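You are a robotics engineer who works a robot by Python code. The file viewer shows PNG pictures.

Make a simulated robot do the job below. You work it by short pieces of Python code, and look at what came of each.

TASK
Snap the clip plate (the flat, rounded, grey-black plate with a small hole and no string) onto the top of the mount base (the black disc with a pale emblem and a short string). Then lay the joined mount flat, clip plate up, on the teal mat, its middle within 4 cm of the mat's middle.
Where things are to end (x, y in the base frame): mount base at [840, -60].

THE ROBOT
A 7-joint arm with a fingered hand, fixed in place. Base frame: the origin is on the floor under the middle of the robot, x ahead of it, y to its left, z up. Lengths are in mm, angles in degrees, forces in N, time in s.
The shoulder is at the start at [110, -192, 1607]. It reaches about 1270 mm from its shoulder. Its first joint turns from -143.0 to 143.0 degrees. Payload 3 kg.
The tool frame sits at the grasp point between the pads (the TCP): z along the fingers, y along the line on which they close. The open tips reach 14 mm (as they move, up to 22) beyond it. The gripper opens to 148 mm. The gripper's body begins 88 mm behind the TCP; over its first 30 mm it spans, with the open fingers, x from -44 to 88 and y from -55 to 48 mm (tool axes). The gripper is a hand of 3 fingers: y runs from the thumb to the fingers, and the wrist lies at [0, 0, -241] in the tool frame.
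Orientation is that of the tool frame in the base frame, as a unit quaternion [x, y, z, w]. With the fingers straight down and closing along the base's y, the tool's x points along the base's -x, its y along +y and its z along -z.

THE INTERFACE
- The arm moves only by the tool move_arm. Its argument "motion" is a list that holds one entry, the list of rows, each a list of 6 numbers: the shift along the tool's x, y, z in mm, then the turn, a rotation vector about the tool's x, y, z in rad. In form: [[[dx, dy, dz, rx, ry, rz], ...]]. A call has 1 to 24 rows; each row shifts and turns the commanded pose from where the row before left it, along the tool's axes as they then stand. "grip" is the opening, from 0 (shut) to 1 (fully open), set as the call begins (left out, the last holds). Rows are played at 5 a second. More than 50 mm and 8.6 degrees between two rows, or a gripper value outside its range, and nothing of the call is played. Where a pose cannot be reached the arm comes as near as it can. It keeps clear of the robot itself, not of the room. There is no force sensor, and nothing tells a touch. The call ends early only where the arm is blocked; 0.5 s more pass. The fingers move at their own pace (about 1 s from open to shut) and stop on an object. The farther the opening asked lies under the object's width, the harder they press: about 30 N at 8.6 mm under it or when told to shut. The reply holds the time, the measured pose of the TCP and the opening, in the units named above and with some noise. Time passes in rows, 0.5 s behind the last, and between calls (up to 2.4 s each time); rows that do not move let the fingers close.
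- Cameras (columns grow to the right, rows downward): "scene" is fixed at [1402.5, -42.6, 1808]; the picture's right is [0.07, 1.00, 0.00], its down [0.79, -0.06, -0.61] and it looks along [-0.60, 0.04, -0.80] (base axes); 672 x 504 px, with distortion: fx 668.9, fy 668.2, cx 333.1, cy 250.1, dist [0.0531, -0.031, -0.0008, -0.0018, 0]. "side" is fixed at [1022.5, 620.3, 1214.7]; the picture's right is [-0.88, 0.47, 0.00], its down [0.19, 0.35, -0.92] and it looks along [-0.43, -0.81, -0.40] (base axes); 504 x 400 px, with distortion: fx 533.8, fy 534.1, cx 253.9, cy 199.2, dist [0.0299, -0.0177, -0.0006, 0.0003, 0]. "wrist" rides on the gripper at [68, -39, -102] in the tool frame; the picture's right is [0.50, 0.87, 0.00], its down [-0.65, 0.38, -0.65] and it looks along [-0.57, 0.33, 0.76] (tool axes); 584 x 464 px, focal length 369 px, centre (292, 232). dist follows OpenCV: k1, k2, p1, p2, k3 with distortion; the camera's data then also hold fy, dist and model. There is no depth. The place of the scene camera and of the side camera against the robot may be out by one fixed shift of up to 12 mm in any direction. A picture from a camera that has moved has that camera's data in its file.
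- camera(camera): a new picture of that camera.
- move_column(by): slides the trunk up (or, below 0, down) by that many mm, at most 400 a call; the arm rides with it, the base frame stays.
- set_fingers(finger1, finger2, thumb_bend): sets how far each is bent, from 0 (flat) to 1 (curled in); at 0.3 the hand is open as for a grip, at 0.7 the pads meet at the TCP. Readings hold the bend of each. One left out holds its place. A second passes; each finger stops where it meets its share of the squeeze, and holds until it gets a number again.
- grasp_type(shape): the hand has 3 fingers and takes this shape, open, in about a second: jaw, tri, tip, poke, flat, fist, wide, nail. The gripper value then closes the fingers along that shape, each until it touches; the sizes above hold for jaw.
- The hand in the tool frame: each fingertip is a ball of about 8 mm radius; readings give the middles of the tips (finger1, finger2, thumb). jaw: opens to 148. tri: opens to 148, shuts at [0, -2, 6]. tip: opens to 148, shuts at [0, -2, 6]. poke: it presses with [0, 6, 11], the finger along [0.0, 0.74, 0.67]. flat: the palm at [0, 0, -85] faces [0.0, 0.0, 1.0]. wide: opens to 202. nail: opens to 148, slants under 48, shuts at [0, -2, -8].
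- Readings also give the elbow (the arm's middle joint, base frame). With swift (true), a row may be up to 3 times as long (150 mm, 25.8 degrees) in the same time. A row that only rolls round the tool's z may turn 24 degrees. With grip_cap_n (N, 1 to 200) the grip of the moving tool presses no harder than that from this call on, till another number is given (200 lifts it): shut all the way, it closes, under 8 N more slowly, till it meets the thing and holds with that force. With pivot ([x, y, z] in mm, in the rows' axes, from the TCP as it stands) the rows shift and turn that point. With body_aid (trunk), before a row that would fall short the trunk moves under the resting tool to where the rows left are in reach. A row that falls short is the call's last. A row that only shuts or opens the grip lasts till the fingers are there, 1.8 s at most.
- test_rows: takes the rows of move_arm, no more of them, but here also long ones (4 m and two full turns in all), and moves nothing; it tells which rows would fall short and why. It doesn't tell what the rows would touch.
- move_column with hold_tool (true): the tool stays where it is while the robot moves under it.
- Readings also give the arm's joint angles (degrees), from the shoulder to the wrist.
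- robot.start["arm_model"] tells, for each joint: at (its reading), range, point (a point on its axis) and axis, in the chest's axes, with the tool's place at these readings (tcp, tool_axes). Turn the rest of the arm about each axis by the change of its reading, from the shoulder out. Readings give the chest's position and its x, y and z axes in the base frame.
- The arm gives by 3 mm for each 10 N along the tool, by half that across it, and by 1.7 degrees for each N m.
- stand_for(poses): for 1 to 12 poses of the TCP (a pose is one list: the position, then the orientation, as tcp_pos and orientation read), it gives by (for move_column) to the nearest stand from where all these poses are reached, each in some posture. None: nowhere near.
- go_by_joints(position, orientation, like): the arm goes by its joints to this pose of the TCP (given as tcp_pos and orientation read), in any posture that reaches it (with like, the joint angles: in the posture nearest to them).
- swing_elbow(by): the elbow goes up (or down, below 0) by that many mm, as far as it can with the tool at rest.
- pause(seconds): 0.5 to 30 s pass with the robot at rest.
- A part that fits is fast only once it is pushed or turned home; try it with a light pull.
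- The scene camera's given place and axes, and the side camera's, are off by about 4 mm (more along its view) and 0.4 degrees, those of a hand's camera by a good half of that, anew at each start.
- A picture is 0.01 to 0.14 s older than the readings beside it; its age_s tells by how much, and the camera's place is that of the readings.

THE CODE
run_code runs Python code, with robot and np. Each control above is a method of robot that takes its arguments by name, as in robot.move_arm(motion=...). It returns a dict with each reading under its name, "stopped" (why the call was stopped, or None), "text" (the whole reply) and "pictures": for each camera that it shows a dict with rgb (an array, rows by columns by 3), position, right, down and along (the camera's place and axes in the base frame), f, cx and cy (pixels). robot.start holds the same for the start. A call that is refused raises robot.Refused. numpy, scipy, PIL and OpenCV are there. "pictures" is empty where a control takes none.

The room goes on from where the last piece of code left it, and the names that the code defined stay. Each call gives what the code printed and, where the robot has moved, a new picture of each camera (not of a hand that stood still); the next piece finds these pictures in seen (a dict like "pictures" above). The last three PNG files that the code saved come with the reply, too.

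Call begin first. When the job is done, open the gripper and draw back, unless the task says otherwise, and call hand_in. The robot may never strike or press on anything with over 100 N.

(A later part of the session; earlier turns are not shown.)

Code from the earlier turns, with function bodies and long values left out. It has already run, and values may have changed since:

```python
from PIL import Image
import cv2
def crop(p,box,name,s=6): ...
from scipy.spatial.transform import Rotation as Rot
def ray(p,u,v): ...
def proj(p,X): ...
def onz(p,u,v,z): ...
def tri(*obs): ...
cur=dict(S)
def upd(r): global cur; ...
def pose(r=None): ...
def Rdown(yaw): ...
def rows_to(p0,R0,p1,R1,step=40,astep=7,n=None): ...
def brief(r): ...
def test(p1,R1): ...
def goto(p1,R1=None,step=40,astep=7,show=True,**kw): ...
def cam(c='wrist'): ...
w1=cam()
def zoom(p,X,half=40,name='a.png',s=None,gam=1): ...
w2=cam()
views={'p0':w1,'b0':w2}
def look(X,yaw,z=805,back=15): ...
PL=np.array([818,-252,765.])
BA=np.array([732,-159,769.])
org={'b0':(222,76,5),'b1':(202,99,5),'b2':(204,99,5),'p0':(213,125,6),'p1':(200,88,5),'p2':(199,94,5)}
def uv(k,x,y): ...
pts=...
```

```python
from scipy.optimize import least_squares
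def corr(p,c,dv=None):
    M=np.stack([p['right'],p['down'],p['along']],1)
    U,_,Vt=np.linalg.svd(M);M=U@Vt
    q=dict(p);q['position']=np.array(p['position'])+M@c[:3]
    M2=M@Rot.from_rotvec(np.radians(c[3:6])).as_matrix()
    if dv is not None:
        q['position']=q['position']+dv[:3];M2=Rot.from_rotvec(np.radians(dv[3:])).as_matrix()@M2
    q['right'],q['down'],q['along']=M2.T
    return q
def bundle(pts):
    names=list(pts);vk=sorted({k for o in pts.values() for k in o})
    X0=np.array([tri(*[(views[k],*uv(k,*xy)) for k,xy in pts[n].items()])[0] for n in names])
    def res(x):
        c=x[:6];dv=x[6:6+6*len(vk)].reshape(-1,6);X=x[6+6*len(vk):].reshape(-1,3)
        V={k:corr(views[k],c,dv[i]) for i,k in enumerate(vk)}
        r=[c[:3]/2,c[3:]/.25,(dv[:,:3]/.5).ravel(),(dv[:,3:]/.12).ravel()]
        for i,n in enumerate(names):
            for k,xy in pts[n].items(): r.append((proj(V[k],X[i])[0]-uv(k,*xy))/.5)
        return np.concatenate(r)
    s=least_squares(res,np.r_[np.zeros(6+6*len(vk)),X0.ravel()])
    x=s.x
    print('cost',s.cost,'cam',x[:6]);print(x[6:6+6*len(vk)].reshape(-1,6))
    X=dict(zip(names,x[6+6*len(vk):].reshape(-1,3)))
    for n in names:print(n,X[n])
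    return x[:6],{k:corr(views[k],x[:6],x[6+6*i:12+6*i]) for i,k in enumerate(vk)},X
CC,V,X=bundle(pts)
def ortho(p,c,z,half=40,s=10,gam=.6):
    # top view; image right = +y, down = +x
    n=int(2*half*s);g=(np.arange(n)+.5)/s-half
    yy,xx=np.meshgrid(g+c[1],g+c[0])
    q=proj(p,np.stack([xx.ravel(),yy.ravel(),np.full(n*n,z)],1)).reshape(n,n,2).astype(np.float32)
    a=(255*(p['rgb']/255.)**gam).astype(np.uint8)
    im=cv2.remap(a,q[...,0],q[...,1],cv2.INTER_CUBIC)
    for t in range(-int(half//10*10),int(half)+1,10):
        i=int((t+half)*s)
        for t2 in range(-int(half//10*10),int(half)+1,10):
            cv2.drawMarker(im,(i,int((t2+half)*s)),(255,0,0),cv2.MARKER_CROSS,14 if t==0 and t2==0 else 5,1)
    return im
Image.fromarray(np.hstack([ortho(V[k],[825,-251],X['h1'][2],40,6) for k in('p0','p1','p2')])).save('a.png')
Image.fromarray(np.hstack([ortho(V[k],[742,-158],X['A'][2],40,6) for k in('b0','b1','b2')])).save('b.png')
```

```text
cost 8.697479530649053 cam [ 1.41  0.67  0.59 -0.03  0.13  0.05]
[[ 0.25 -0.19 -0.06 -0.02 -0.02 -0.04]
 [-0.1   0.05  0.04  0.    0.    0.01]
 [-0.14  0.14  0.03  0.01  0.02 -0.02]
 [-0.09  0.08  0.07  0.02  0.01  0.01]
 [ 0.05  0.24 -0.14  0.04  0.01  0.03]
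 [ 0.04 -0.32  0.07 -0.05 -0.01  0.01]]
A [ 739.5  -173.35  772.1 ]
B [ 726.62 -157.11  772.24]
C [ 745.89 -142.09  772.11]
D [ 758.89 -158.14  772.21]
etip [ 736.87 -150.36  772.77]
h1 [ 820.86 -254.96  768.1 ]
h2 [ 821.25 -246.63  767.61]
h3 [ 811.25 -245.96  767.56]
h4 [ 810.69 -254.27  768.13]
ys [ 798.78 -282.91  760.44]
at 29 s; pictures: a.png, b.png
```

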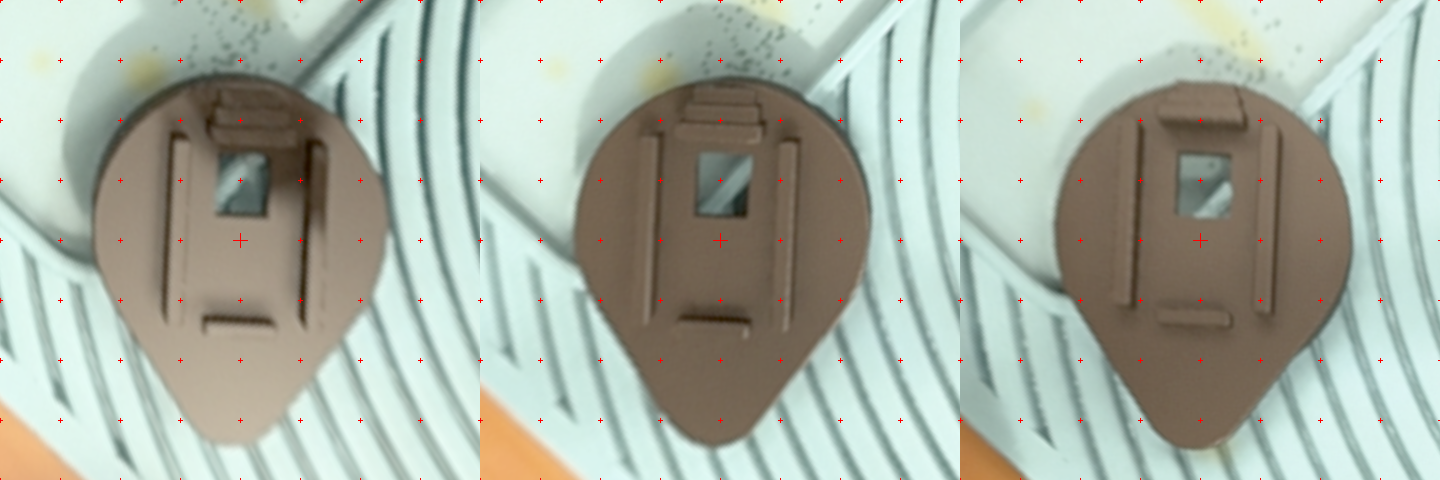

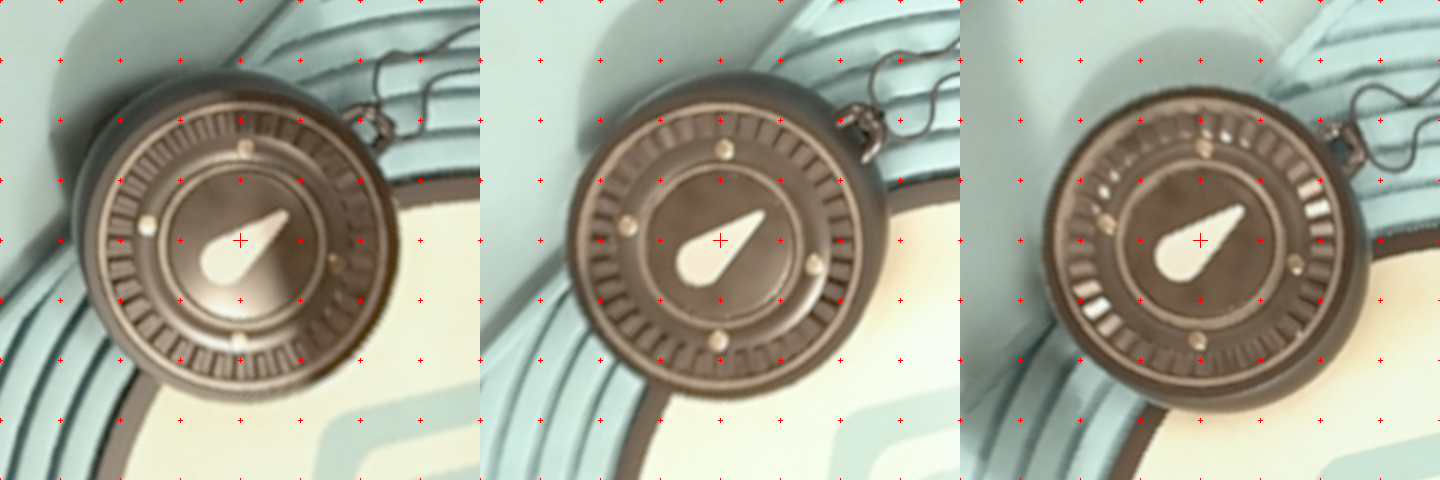

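```python
goto([770,-200,830],Rdown(-100),astep=8)
goto([770,-245,830],Rdown(-30),astep=8)
Rt=Rot.from_euler('y',-40,degrees=True)*Rdown(-30)
print(Rt.apply([68,-39,-102]),Rt.apply([71,41,6]),Rt.apply([0,-82,6]),Rt.apply([0,0,-241]))
print(test([790,-250,825],Rt))
```

```text
t 31.0 p [ 770.8 -202.1  828.5] ypr [-99.98  -0.32   0.03] w 148.2 stop None j [-33.3, 11.1, 33.0, 18.0, 56.9, -38.2, 25.0]
t 33.4 p [ 768.2 -245.2  830.7] ypr [-30.02   0.25   0.05] w 148.2 stop None j [-24.0, 11.6, 29.5, 19.4, 52.7, -39.3, -47.9]
[-125.61    0.23   27.75] [-27.54  71.01 -30.94] [-27.55 -71.01 -30.95] [-154.91    0.    184.62]
every row is in reach
fingertips at the last pose, as now bent (base frame): [[763.0, -179.0, 793.0], [857.0, -249.0, 873.0], [763.0, -321.0, 793.0]]
at 33 s; pictures: scene, wrist, side
```

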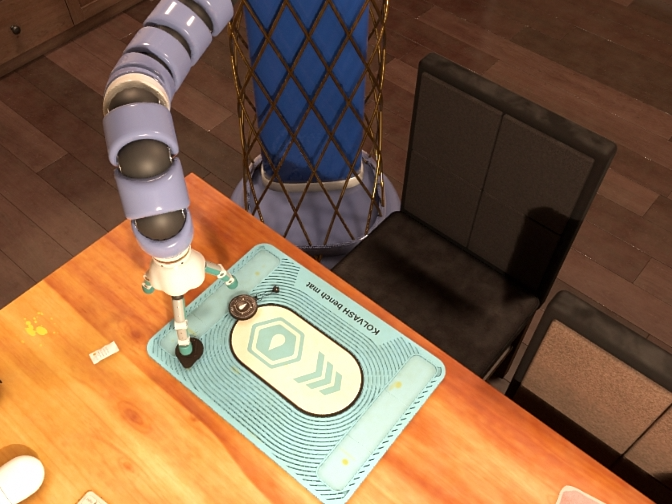

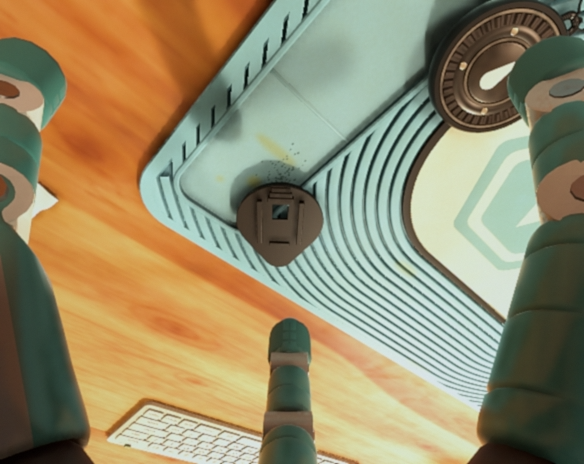

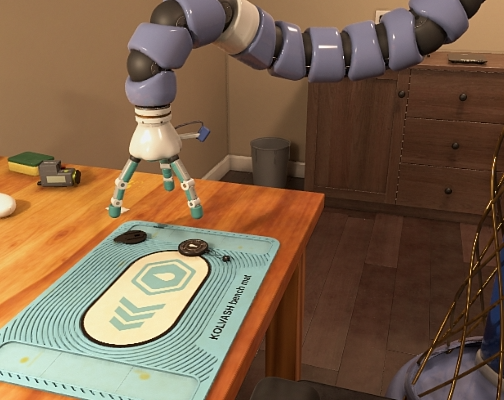

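```python
goto([790,-262,840],Rt,astep=6)
goto([790,-262,820],Rt,astep=6)
w=corr(cam(),CC);views['pl']=w
zoom(w,[823,-250,765],70,'a.png',gam=.55)
```

```text
t 35.3 p [ 791.8 -261.7  840.3] ypr [-37.06 -33.92  22.62] w 148.2 stop None j [-6.6, 3.5, 29.7, 28.8, 46.6, -25.6, -31.6]
t 36.1 p [ 789.7 -262.   818.2] ypr [-36.79 -33.89  22.89] w 148.2 stop None j [-9.0, 2.7, 29.9, 27.7, 45.7, -24.1, -32.4]
a.png origin 246 41 scale 6
at 36 s; pictures: scene, wrist, side, a.png
```

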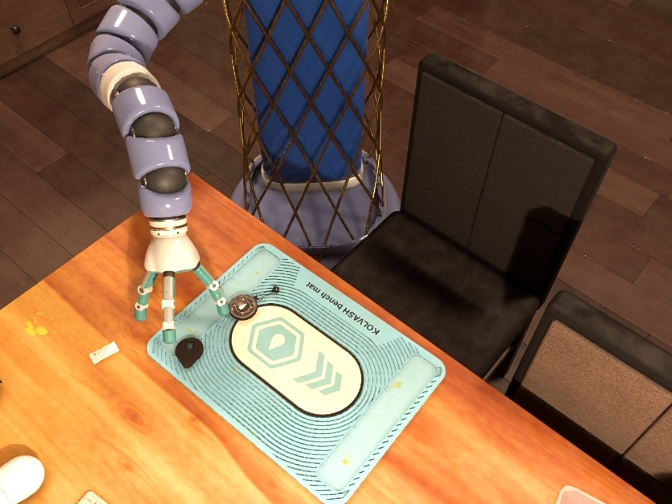

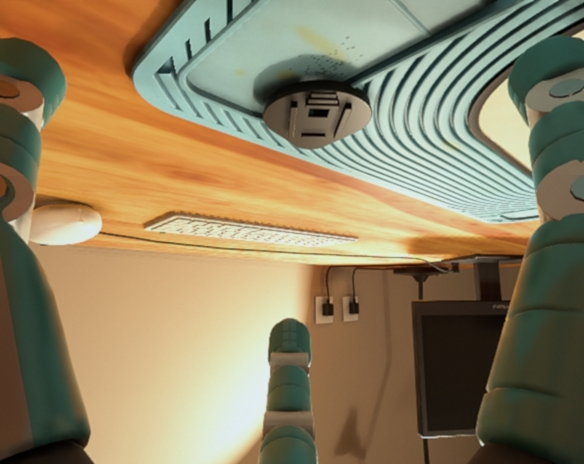

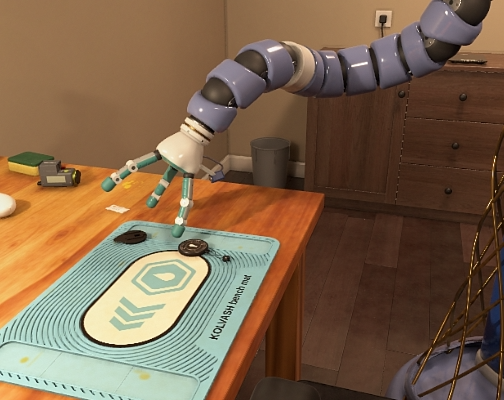

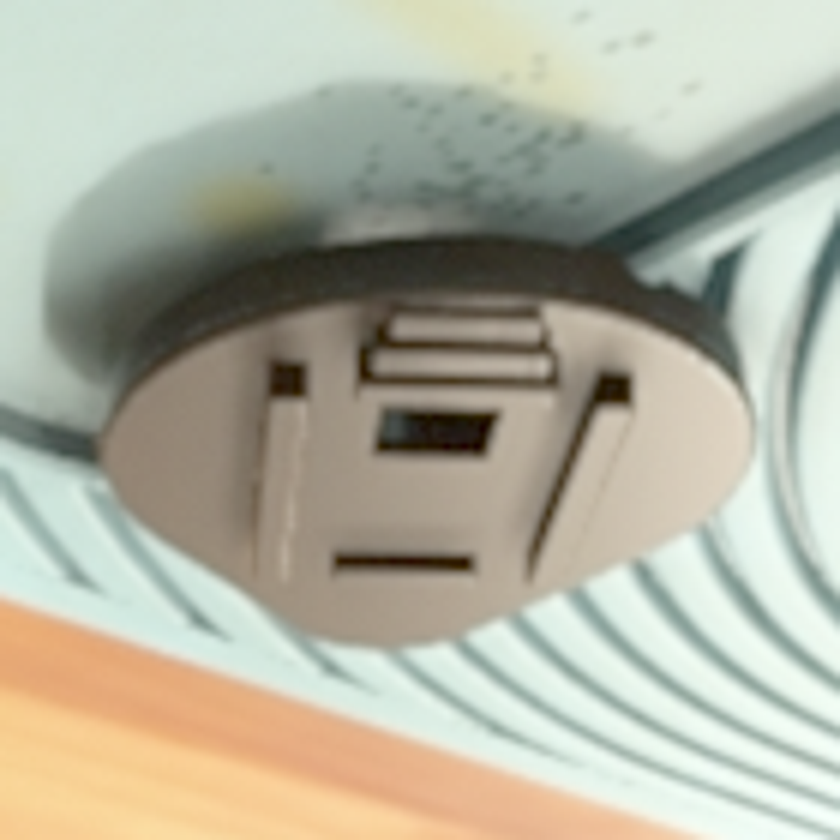

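```python
goto([790,-262,845],Rt)
print(test([722,-165,845],Rt))
goto([722,-165,845],Rt)
goto([722,-165,824],Rt)
w=corr(cam(),CC);views['bl']=w
zoom(w,[742,-158,767],80,'a.png',gam=.55)
```

```text
t 36.8 p [ 790.1 -261.   844.9] ypr [-37.05 -33.78  22.69] w 148.2 stop None j [-7.0, 3.2, 29.8, 28.6, 46.4, -25.2, -31.6]
every row is in reach
fingertips at the last pose, as now bent (base frame): [[693.0, -95.0, 815.0], [787.0, -166.0, 894.0], [693.0, -237.0, 815.0]]
t 37.9 p [ 720.8 -166.2  846.1] ypr [-37.14 -33.9   22.78] w 148.2 stop None j [-8.4, 0.8, 27.7, 33.4, 36.6, -28.5, -18.1]
t 38.7 p [ 722.1 -164.5  823. ] ypr [-36.72 -33.83  22.72] w 148.2 stop None j [-11.1, 0.2, 27.9, 32.3, 35.2, -27.3, -18.2]
a.png origin 223 6 scale 6
at 39 s; pictures: scene, wrist, side, a.png
```

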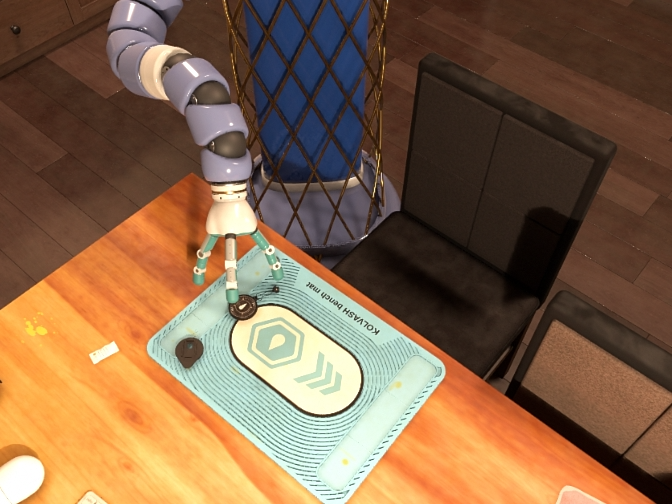

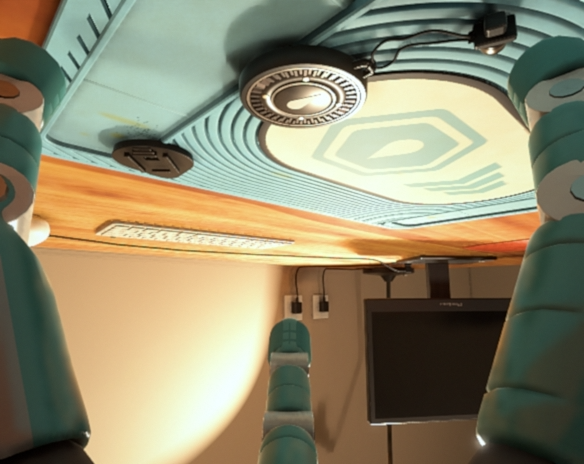

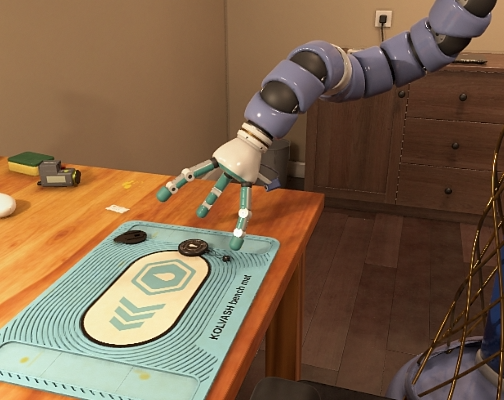

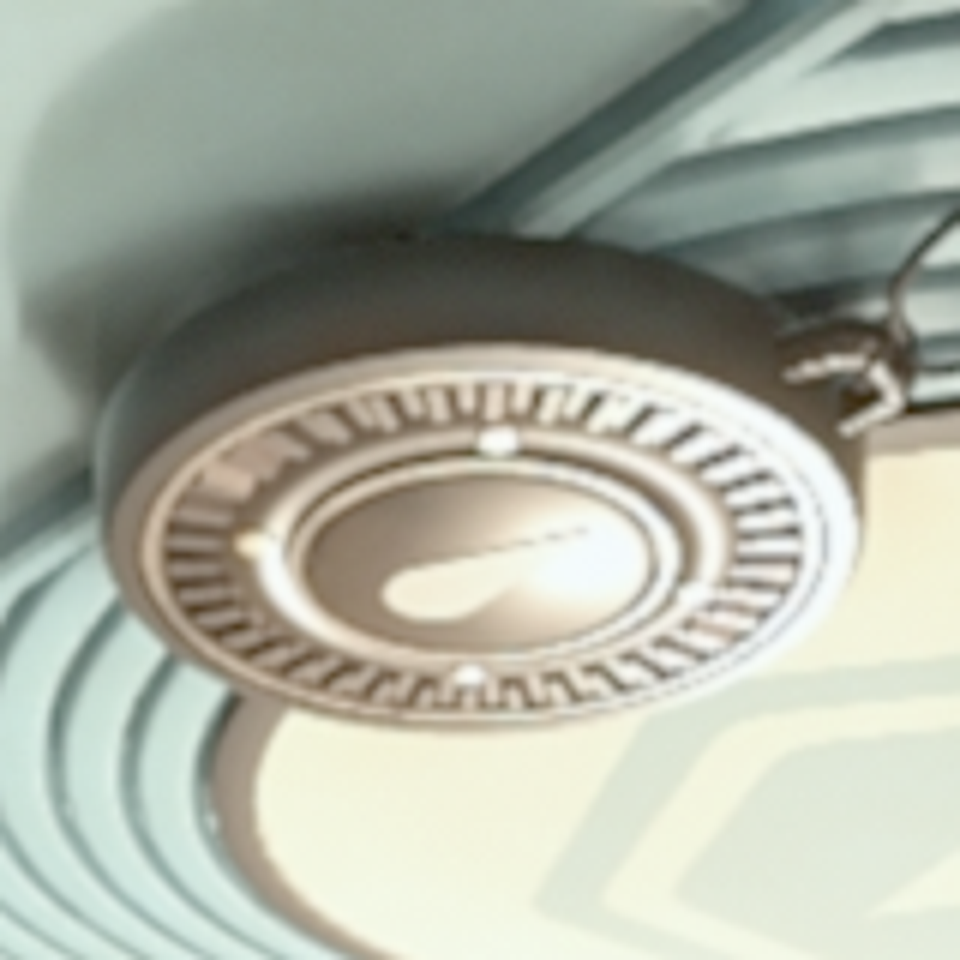

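```python
goto([740,-190,850],Rt)
goto([810,-240,840],Rdown(-30),astep=6)
goto([823.3,-250.5,820],Rdown(-93),astep=8)
r=upd(robot.grasp_type(shape='tri'));print(r['fingertips'],r['grip_width'])
Z=[[[0,0,0,0,0,0]]]
for g in(.55,.45,.33,.45):
    r=upd(robot.move_arm(motion=Z,grip=g));print(g,r['fingertips'],r['grip_width'],r['bend'],r['tcp_pos'])
```

```text
t 39.6 p [ 739.9 -189.8  850.5] ypr [-37.22 -33.63  22.83] w 148.2 stop None j [-7.2, 1.6, 28.1, 32.3, 39.6, -27.8, -21.5]
t 42.3 p [ 809.3 -239.3  841.3] ypr [-30.02  -0.16   0.28] w 148.2 stop None j [-28.2, 14.0, 27.5, 15.8, 41.9, -37.8, -55.7]
t 44.5 p [ 824.9 -251.8  818.3] ypr [-92.92  -0.17  -0.48] w 148.2 stop None j [-41.2, 16.6, 31.9, 8.6, 36.0, -33.8, -4.8]
[[70.4, 40.9, 6.2], [-70.9, 40.8, 6.9], [0.4, -81.9, 6.2]] 148.2
0.55 [[41.7, 23.1, 6.2], [-42.0, 24.2, 6.5], [-0.1, -48.6, 6.0]] 81.0 [0.48, 0.48, 0.48] [824.6, -251.4, 818.3]
0.45 [[36.2, 20.7, 6.2], [-36.4, 21.5, 6.0], [0.3, -41.1, 5.7]] 66.7 [0.52, 0.52, 0.52] [824.6, -251.4, 818.2]
0.33 [[26.7, 14.8, 5.0], [-26.6, 14.5, 5.4], [-0.4, -32.1, 6.0]] 48.4 [0.58, 0.58, 0.57] [824.6, -251.4, 818.3]
0.45 [[34.8, 21.7, 5.9], [-36.4, 21.0, 7.0], [0.7, -40.7, 6.3]] 66.5 [0.52, 0.52, 0.52] [824.6, -251.4, 818.3]
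at 51 s; pictures: scene, wrist, side
```

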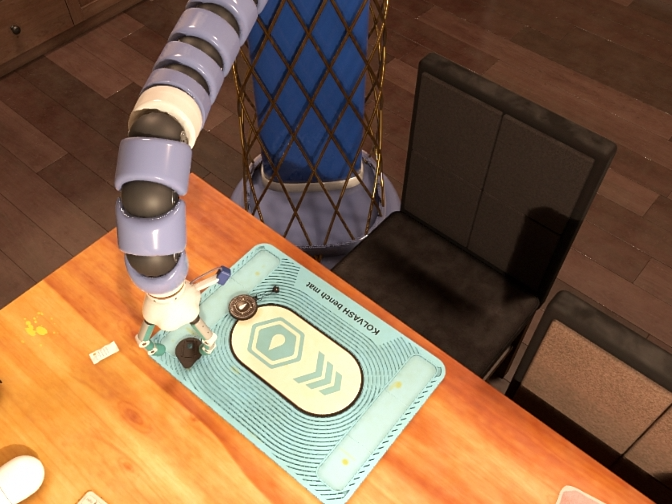

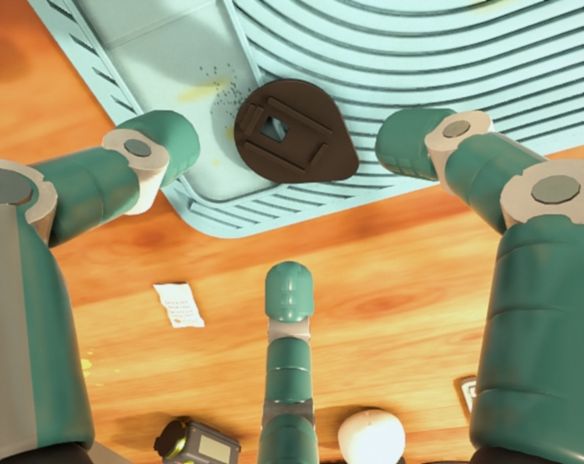

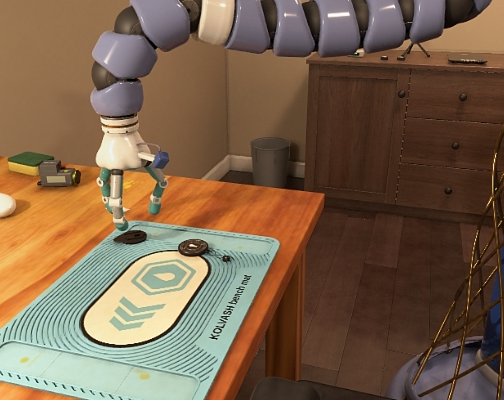

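```python
def fine(P,R,n=3,tol=.4,**kw):
    for i in range(n):
        r=goto(P,R,show=False,step=kw.get('step',15))
        p,Rm=pose()
        if np.linalg.norm(p-np.array(P))<tol and np.degrees((Rm.inv()*R).magnitude())<.3:break
    print(i,end=' ');brief(r);return r
fine([823.3,-250.5,790],Rdown(-93))
w=corr(cam(),CC);views['pg']=w
im=ortho(w,[823.3,-250.5],767.8,50,8)
cv2.circle(im,(400,400),int(24.5*8),(255,255,0),1)
Image.fromarray(im).save('a.png')
```

```text
2 t 52.9 p [ 824.3 -249.6  790.3] ypr [-92.84   0.     0.16] w 66.5 stop None j [-40.7, 16.2, 30.8, 8.1, 36.0, -32.5, -5.0]
at 53 s; pictures: scene, wrist, side, a.png
```

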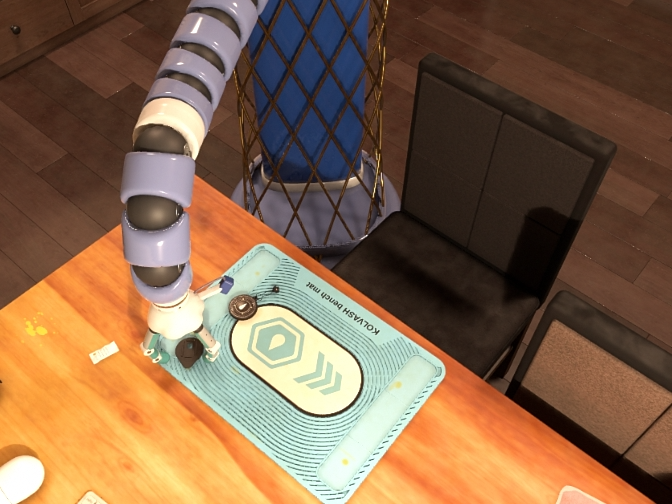

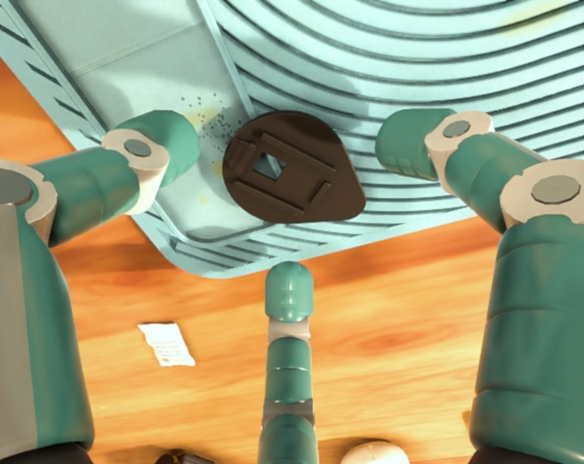

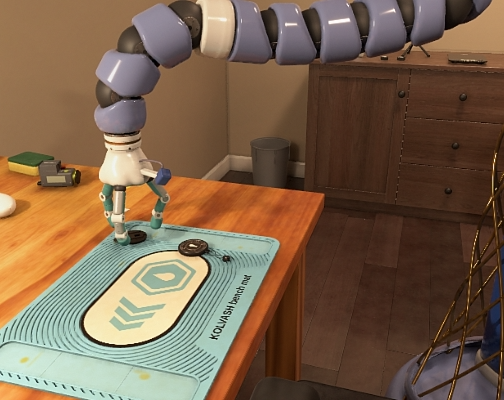

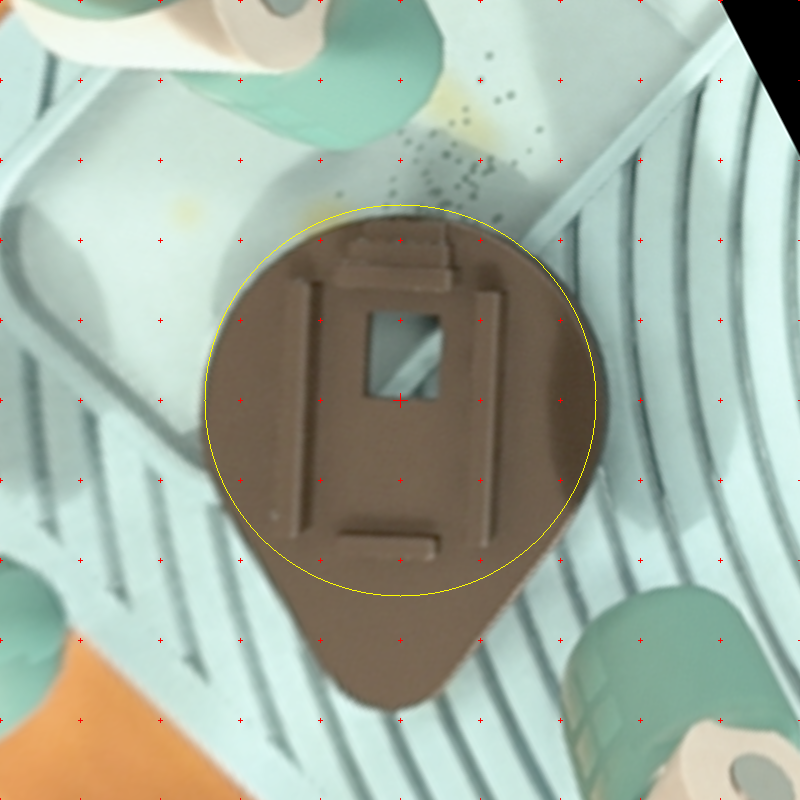

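```python
def mv(dw,n=1,**kw):
    R=pose()[1];d=R.inv().apply(np.array(dw,float)/n)
    return upd(robot.move_arm(motion=[[[float(x) for x in d]+[0,0,0]]*n],**kw))
def shift(w0,w1,c,z,half=25):
    a=cv2.cvtColor(ortho(w0,c,z,half,5),cv2.COLOR_RGB2GRAY).astype(np.float32)
    q=dict(w0);q['rgb']=w1['rgb']
    b=cv2.cvtColor(ortho(q,c,z,half,5),cv2.COLOR_RGB2GRAY).astype(np.float32)
    a=cv2.GaussianBlur(a,(0,0),2);b=cv2.GaussianBlur(b,(0,0),2)
    _,M=cv2.findTransformECC(a,b,np.eye(2,3,dtype=np.float32),cv2.MOTION_TRANSLATION)
    return -M[::-1,2]/5
def ortho(p,c,z,half=40,s=10,gam=.6,grid=False):
    n=int(2*half*s);g=(np.arange(n)+.5)/s-half
    yy,xx=np.meshgrid(g+c[1],g+c[0])
    q=proj(p,np.stack([xx.ravel(),yy.ravel(),np.full(n*n,z)],1)).reshape(n,n,2).astype(np.float32)
    a=(255*(p['rgb']/255.)**gam).astype(np.uint8)
    im=cv2.remap(a,q[...,0],q[...,1],cv2.INTER_CUBIC)
    if grid:
      for t in range(-int(half//10*10),int(half)+1,10):
        for t2 in range(-int(half//10*10),int(half)+1,10):
            cv2.drawMarker(im,(int((t+half)*s),int((t2+half)*s)),(255,0,0),cv2.MARKER_CROSS,14 if t==0 and t2==0 else 5,1)
    return im
w0=w
for d in([0,0,0],[0,0,0],[1,0,0],[1,0,0],[-2,0,0],[0,1,0],[0,-1,0],[0,0,0]):
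    r=mv(d);w=corr(cam(),CC)
    print(d,r['tcp_pos'],w['position']-w0['position'],shift(w0,w,[825,-250],767.8))
```

```text
[0, 0, 0] [824.3, -249.6, 790.3] [-0.1  0.  -0. ] [-0.   0.1]
[0, 0, 0] [824.3, -249.6, 790.3] [-0.1 -0.1 -0.1] [-0.05  0.13]
[1, 0, 0] [825.4, -251.7, 789.6] [ 1.  -0.5 -2.3] [ 0.77 -0.19]
[1, 0, 0] [826.2, -250.7, 790.8] [ 0.5 -1.4 -0.4] [ 1.55 -0.79]
[-2, 0, 0] [824.0, -252.4, 791.1] [-1.1 -1.9  0.8] [ 0.09 -1.06]
[0, 1, 0] [824.1, -252.1, 790.9] [-0.9 -1.6  0.7] [ 0.08 -0.62]
[0, -1, 0] [824.1, -252.2, 790.9] [-0.9 -1.7  0.7] [ 0.06 -0.6 ]
[0, 0, 0] [824.2, -252.7, 790.8] [-0.9 -2.3  0.6] [ 0.11 -1.22]
at 57 s; pictures: scene, wrist, side
```

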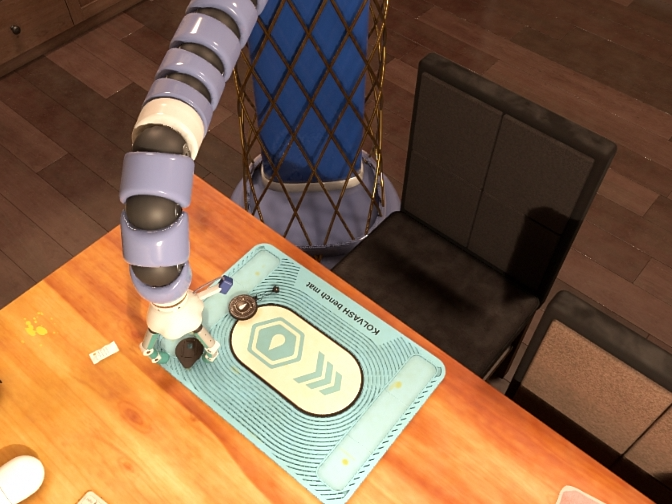

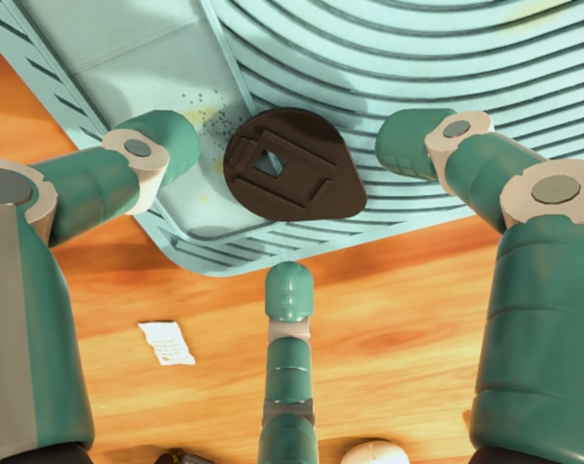

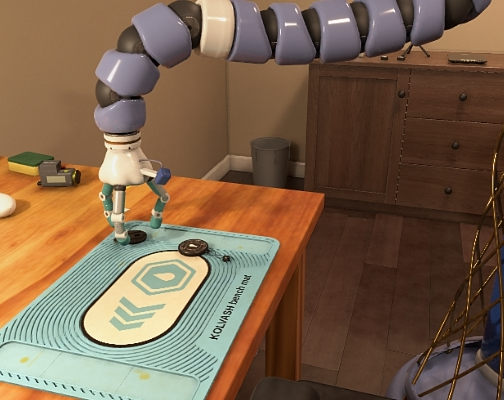

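```python
mv([0.5,1.5,-10],2)
wa=corr(cam(),CC);brief(cur)
prev=wa
for i in range(7):
    r=mv([0,0,-1.2]);w=corr(cam(),CC)
    print(i,r['tcp_pos'],shift(wa,w,[825,-250],767.8,20),r['fingertips'],r['stopped'])
zoom(w,[825,-250,765],130,'a.png',gam=.6)
```

```text
t 57.9 p [ 823.6 -250.   781. ] ypr [-92.75   0.     0.16] w 66.5 stop None j [-40.0, 16.2, 30.1, 7.9, 35.2, -32.1, -5.3]
0 [825.2, -249.6, 779.5] [-0.18  1.35] [[34.8, 21.7, 5.9], [-36.4, 21.0, 7.0], [0.7, -40.7, 6.3]] None
1 [824.8, -249.4, 779.3] [-0.53  1.63] [[34.8, 21.7, 5.9], [-36.4, 21.0, 7.0], [0.7, -40.7, 6.3]] None
2 [824.7, -249.7, 779.2] [-0.72  1.42] [[35.4, 21.7, 6.5], [-35.7, 21.5, 5.8], [0.7, -40.7, 6.3]] None
3 [825.3, -249.3, 779.4] [-0.08  1.67] [[35.9, 19.9, 6.3], [-36.7, 20.7, 5.8], [0.7, -40.7, 6.3]] None
4 [823.9, -249.2, 777.9] [-0.02  2.1 ] [[35.3, 19.7, 5.2], [-36.7, 20.7, 5.8], [0.7, -40.7, 6.3]] None
5 [824.0, -249.4, 777.8] [0.09 2.03] [[35.5, 20.2, 6.0], [-36.4, 20.7, 4.9], [0.7, -40.7, 6.3]] None
6 [825.5, -249.2, 778.4] [0.2  1.59] [[36.6, 20.2, 6.4], [-35.7, 20.2, 5.6], [0.7, -40.7, 6.3]] None
a.png origin 155 57 scale 3
at 62 s; pictures: scene, wrist, side, a.png
```

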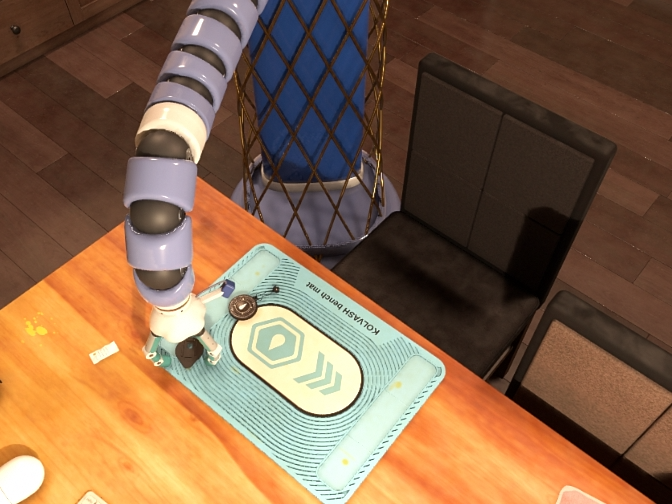

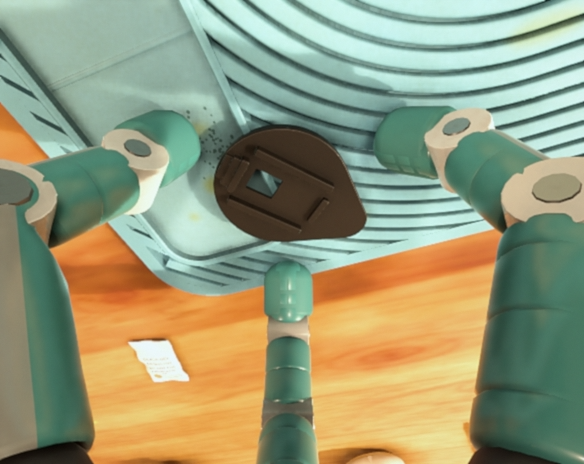

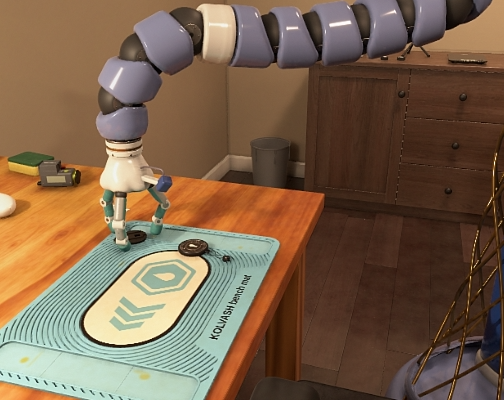

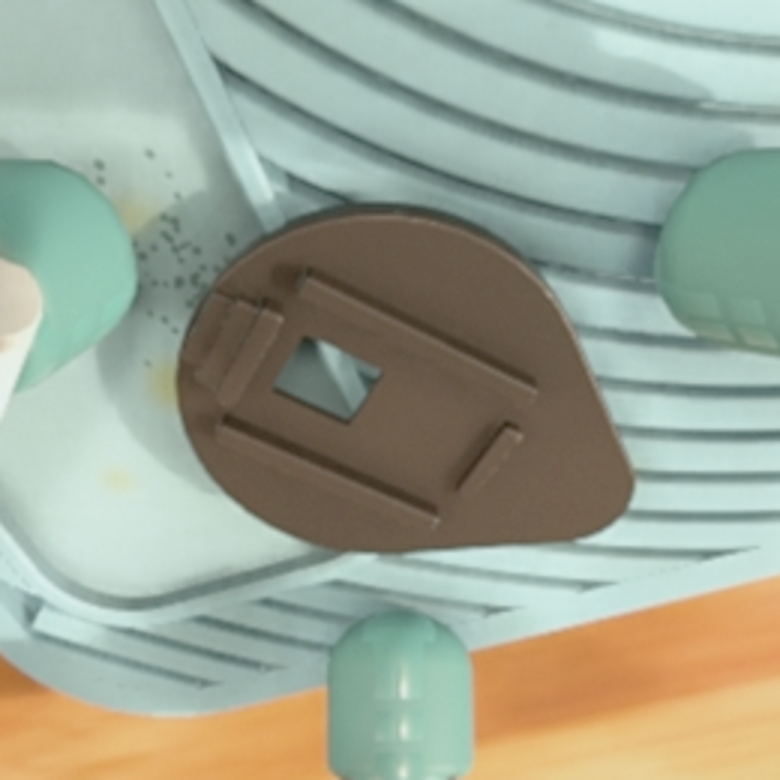

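```python
for i in range(4):
    r=mv([0,0,1.2]);w=corr(cam(),CC)
    print(i,r['tcp_pos'],r['orientation'],shift(wa,w,[825,-250],767.8,20),r['fingertips'],r['stopped'])
```

```text
0 [824.8, -250.3, 779.3] [0.724, 0.689, 0.005, 0.006] [0.28 1.32] [[36.6, 20.2, 6.4], [-35.2, 20.5, 5.3], [0.7, -40.7, 6.3]] None
1 [824.9, -250.3, 779.4] [0.724, 0.689, 0.004, 0.005] [0.29 1.34] [[36.6, 20.2, 6.4], [-35.9, 19.8, 6.1], [0.7, -40.7, 6.3]] None
2 [824.3, -250.0, 779.1] [0.724, 0.689, 0.005, 0.002] [-0.5   1.86] [[35.0, 21.2, 6.6], [-35.9, 21.0, 5.5], [0.7, -40.7, 6.3]] None
3 [824.4, -250.3, 778.9] [0.724, 0.689, 0.003, 0.003] [-0.53  1.7 ] [[35.9, 20.7, 4.4], [-35.9, 21.0, 5.5], [0.7, -40.7, 6.3]] None
at 64 s; pictures: scene, wrist, side
```

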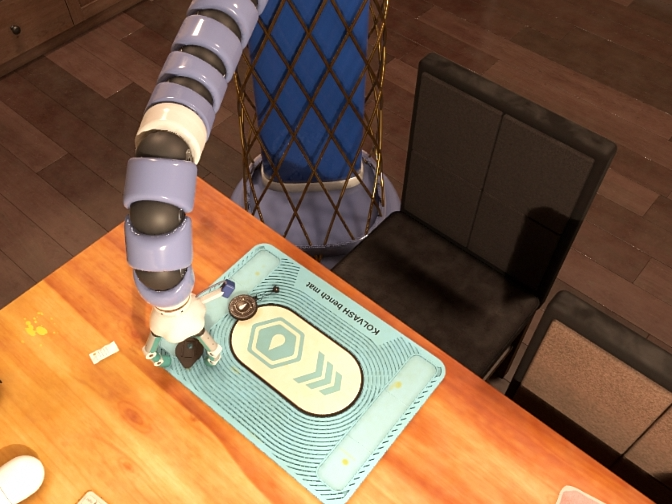

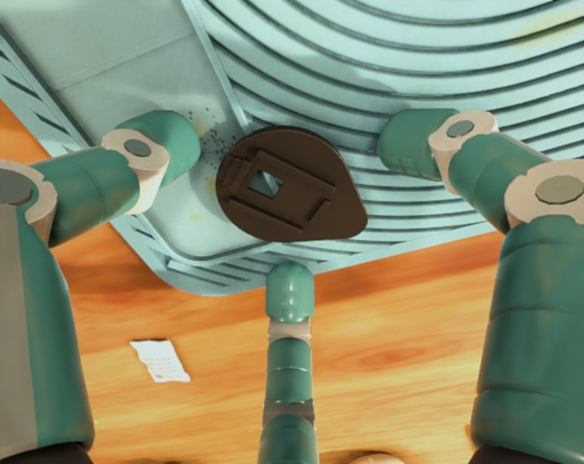

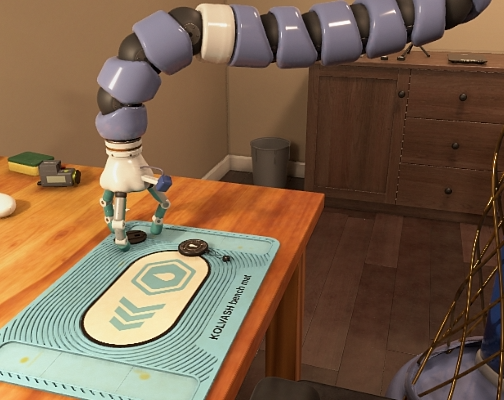

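```python
r=mv([0,0,1.6]);w=corr(cam(),CC);print(r['tcp_pos'],shift(wa,w,[825,-250],767.8,20))
w_pre=w
r=upd(robot.move_arm(motion=[[[0]*6]*6],grip=0,grip_cap_n=10));brief(r);print(r['fingertips'],r['bend'])
w=corr(cam(),CC);w_grasp=w
zoom(w,[825,-250,765],130,'a.png',gam=.6)
```

```text
[824.3, -250.1, 779.4] [-0.46  1.55]
t 67.1 p [ 824.3 -248.2  780.2] ypr [-92.75   0.09   0.24] w 39.8 stop None j [-39.9, 16.3, 30.0, 7.9, 35.1, -32.0, -5.2]
[[23.6, 14.2, 4.8], [-24.0, 13.6, 5.5], [0.3, -24.2, 4.6]] [0.6, 0.6, 0.6]
a.png origin 154 53 scale 3
at 67 s; pictures: scene, wrist, side, a.png
```

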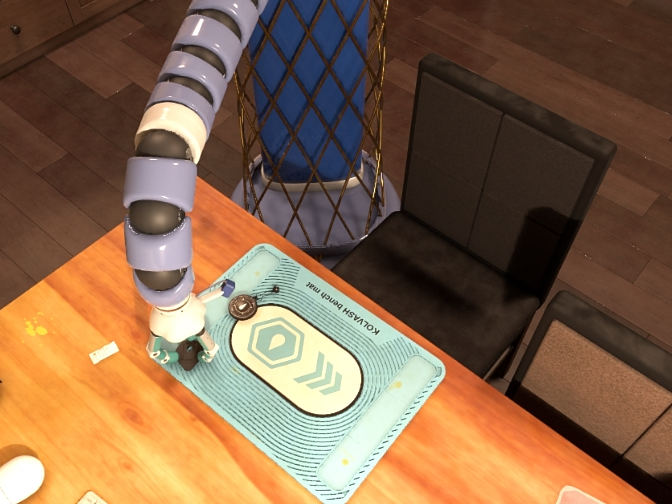

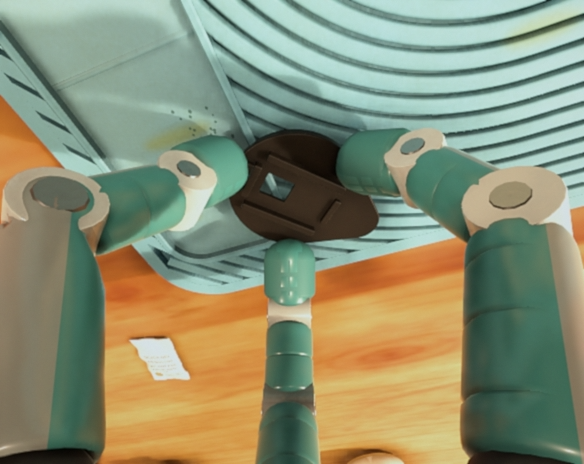

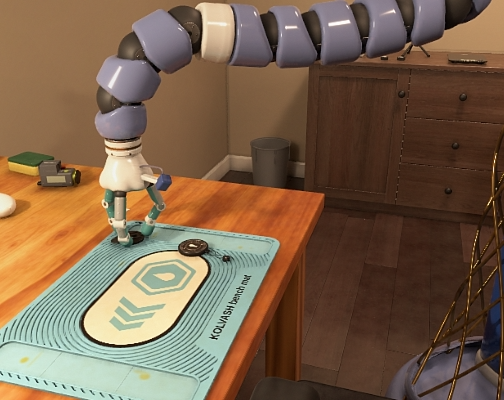

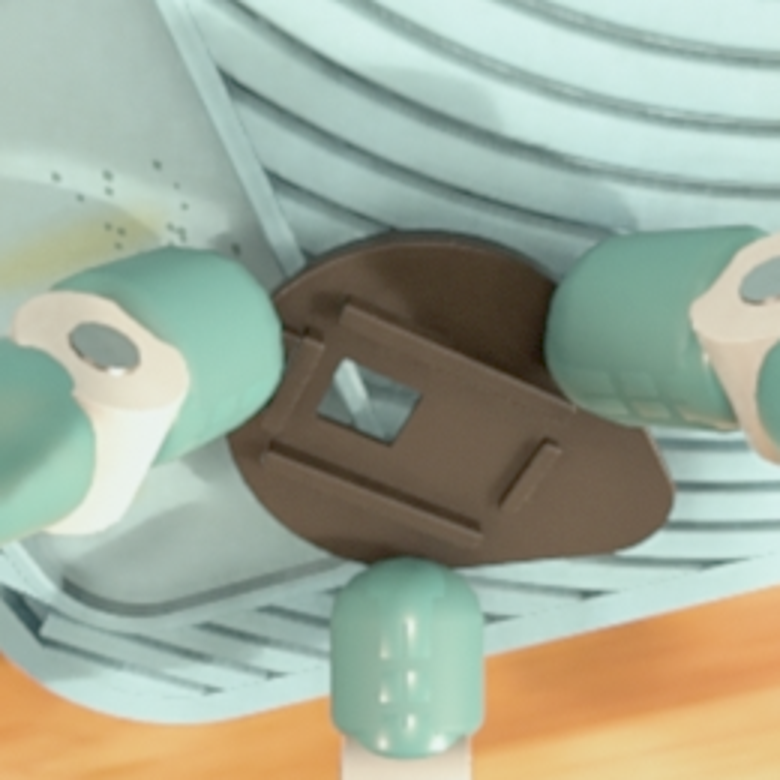

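```python
r=upd(robot.move_arm(motion=[[[0]*6]*3],grip=.45));print(r['fingertips'])
mv([0,0,12],2);brief(cur)
def sweep(ks,c,half,zs,s=4):
    best=[]
    for z in zs:
        I=[]
        for k in ks:
            a=cv2.cvtColor(ortho(V[k],c,z,half,s),cv2.COLOR_RGB2GRAY).astype(np.float32)
            a=cv2.GaussianBlur(a,(0,0),1)-cv2.GaussianBlur(a,(0,0),8);a-=a.mean();I.append(a/np.linalg.norm(a))
        best.append(np.mean([(I[i]*I[j]).sum() for i in range(len(I)) for j in range(i)]))
    i=int(np.argmax(best));return zs[i],round(float(best[i]),2)
zs=np.arange(754,778,.25)
for n,c,h in[('dots',[793,-248],6),('ribs',[830,-210],12),('ribs2',[850,-220],10),('edge',[835,-295],8),('rail',[825,-239],5),('bar',[838,-251],5),('tab',[858,-252],5),('back',[803,-250],4),('hole',[816,-250],6)]:
    print(n,sweep(['p0','p1','p2'],c,h,zs))
for n,c,h in[('emblem',[790,-110],14),('ribs',[715,-115],10),('basetop',[742,-158],15),('ribs',[780,-185],10)]:
    print(n,sweep(['b0','b1','b2'],c,h,zs),sweep(['b0','b2'],c,h,zs))
```

```text
[[34.5, 19.9, 6.3], [-38.4, 22.3, 5.6], [-0.9, -40.3, 6.1]]
t 71.4 p [ 824.5 -249.8  789. ] ypr [-92.76  -0.08   0.24] w 66.6 stop None j [-40.4, 16.1, 30.6, 8.3, 36.0, -32.6, -4.8]
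dots (np.float64(767.25), 0.69)
ribs (np.float64(763.0), 0.88)
ribs2 (np.float64(763.25), 0.93)
edge (np.float64(763.5), 0.9)
rail (np.float64(765.75), 0.71)
bar (np.float64(770.25), 0.74)
tab (np.float64(764.75), 0.47)
back (np.float64(760.75), 0.74)
hole (np.float64(764.0), 0.6)
emblem (np.float64(767.5), 0.33) (np.float64(777.5), 0.11)
ribs (np.float64(764.0), 0.68) (np.float64(770.5), 0.58)
basetop (np.float64(772.75), 0.68) (np.float64(772.75), 0.62)
ribs (np.float64(763.75), 0.66) (np.float64(764.0), 0.75)
at 71 s; pictures: scene, wrist, side
```

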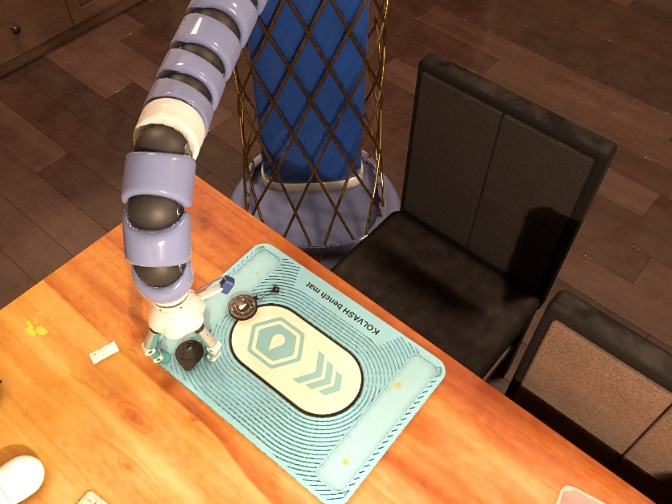

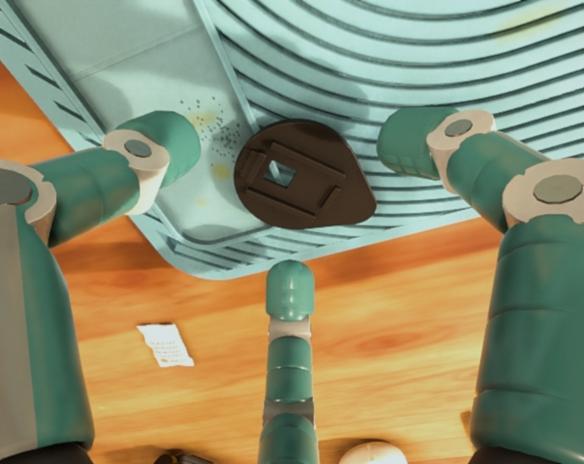

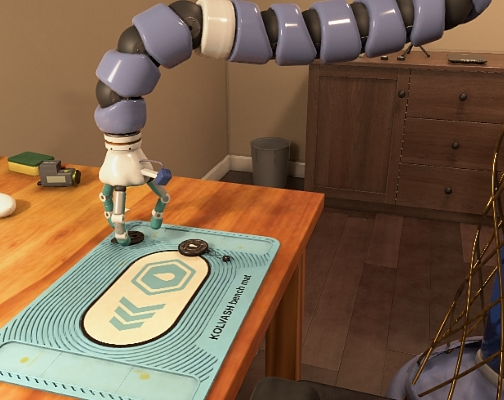

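```python
mv([0,0,36],2)
r=upd(robot.grasp_type(shape='nail'));print(r['fingertips'],r['grip_width'])
ims=[];sims=[]
for g in(.5,.42,.38,.34,.32,.28,.2):
    r=upd(robot.move_arm(motion=[[[0]*6]*2],grip=g));print(g,r['fingertips'],r['grip_width'],r['bend'])
    if g in(.42,.34,.32,.2):
        ims.append(cam()['rgb']);sims.append(np.array(Image.fromarray(cam('side')['rgb']).crop((85,130,175,240)).resize((360,440),Image.BICUBIC)))
Image.fromarray(np.vstack([np.hstack(ims[:2]),np.hstack(ims[2:])])).save('a.png')
Image.fromarray(np.hstack(sims)).save('b.png')
```

```text
[[70.9, 40.0, 5.6], [-70.8, 40.8, 6.2], [0.3, -81.9, 5.8]] 140.8
0.5 [[38.2, 22.2, 5.5], [-37.7, 23.0, 5.9], [0.0, -45.5, 6.3]] 73.0 [0.5, 0.5, 0.5]
0.42 [[33.9, 19.2, 0.5], [-33.1, 19.1, -0.4], [0.5, -38.6, 1.4]] 62.4 [0.55, 0.55, 0.47]
0.38 [[29.9, 16.5, -3.0], [-29.8, 18.2, -3.3], [-0.1, -36.4, -2.1]] 56.1 [0.58, 0.58, 0.47]
0.34 [[28.9, 15.4, -7.5], [-27.3, 16.0, -6.9], [0.0, -32.9, -6.3]] 50.6 [0.6, 0.61, 0.49]
0.32 [[26.7, 14.9, -7.7], [-27.6, 14.5, -7.7], [-0.6, -30.3, -7.5]] 47.7 [0.61, 0.61, 0.5]
0.28 [[24.9, 13.7, -8.7], [-24.9, 14.1, -8.6], [0.0, -29.4, -8.0]] 41.7 [0.63, 0.63, 0.52]
0.2 [[18.6, 11.3, -9.6], [-18.7, 11.5, -9.0], [-0.2, -23.1, -7.4]] 30.0 [0.67, 0.67, 0.55]
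at 82 s; pictures: scene, wrist, side, a.png, b.png
```

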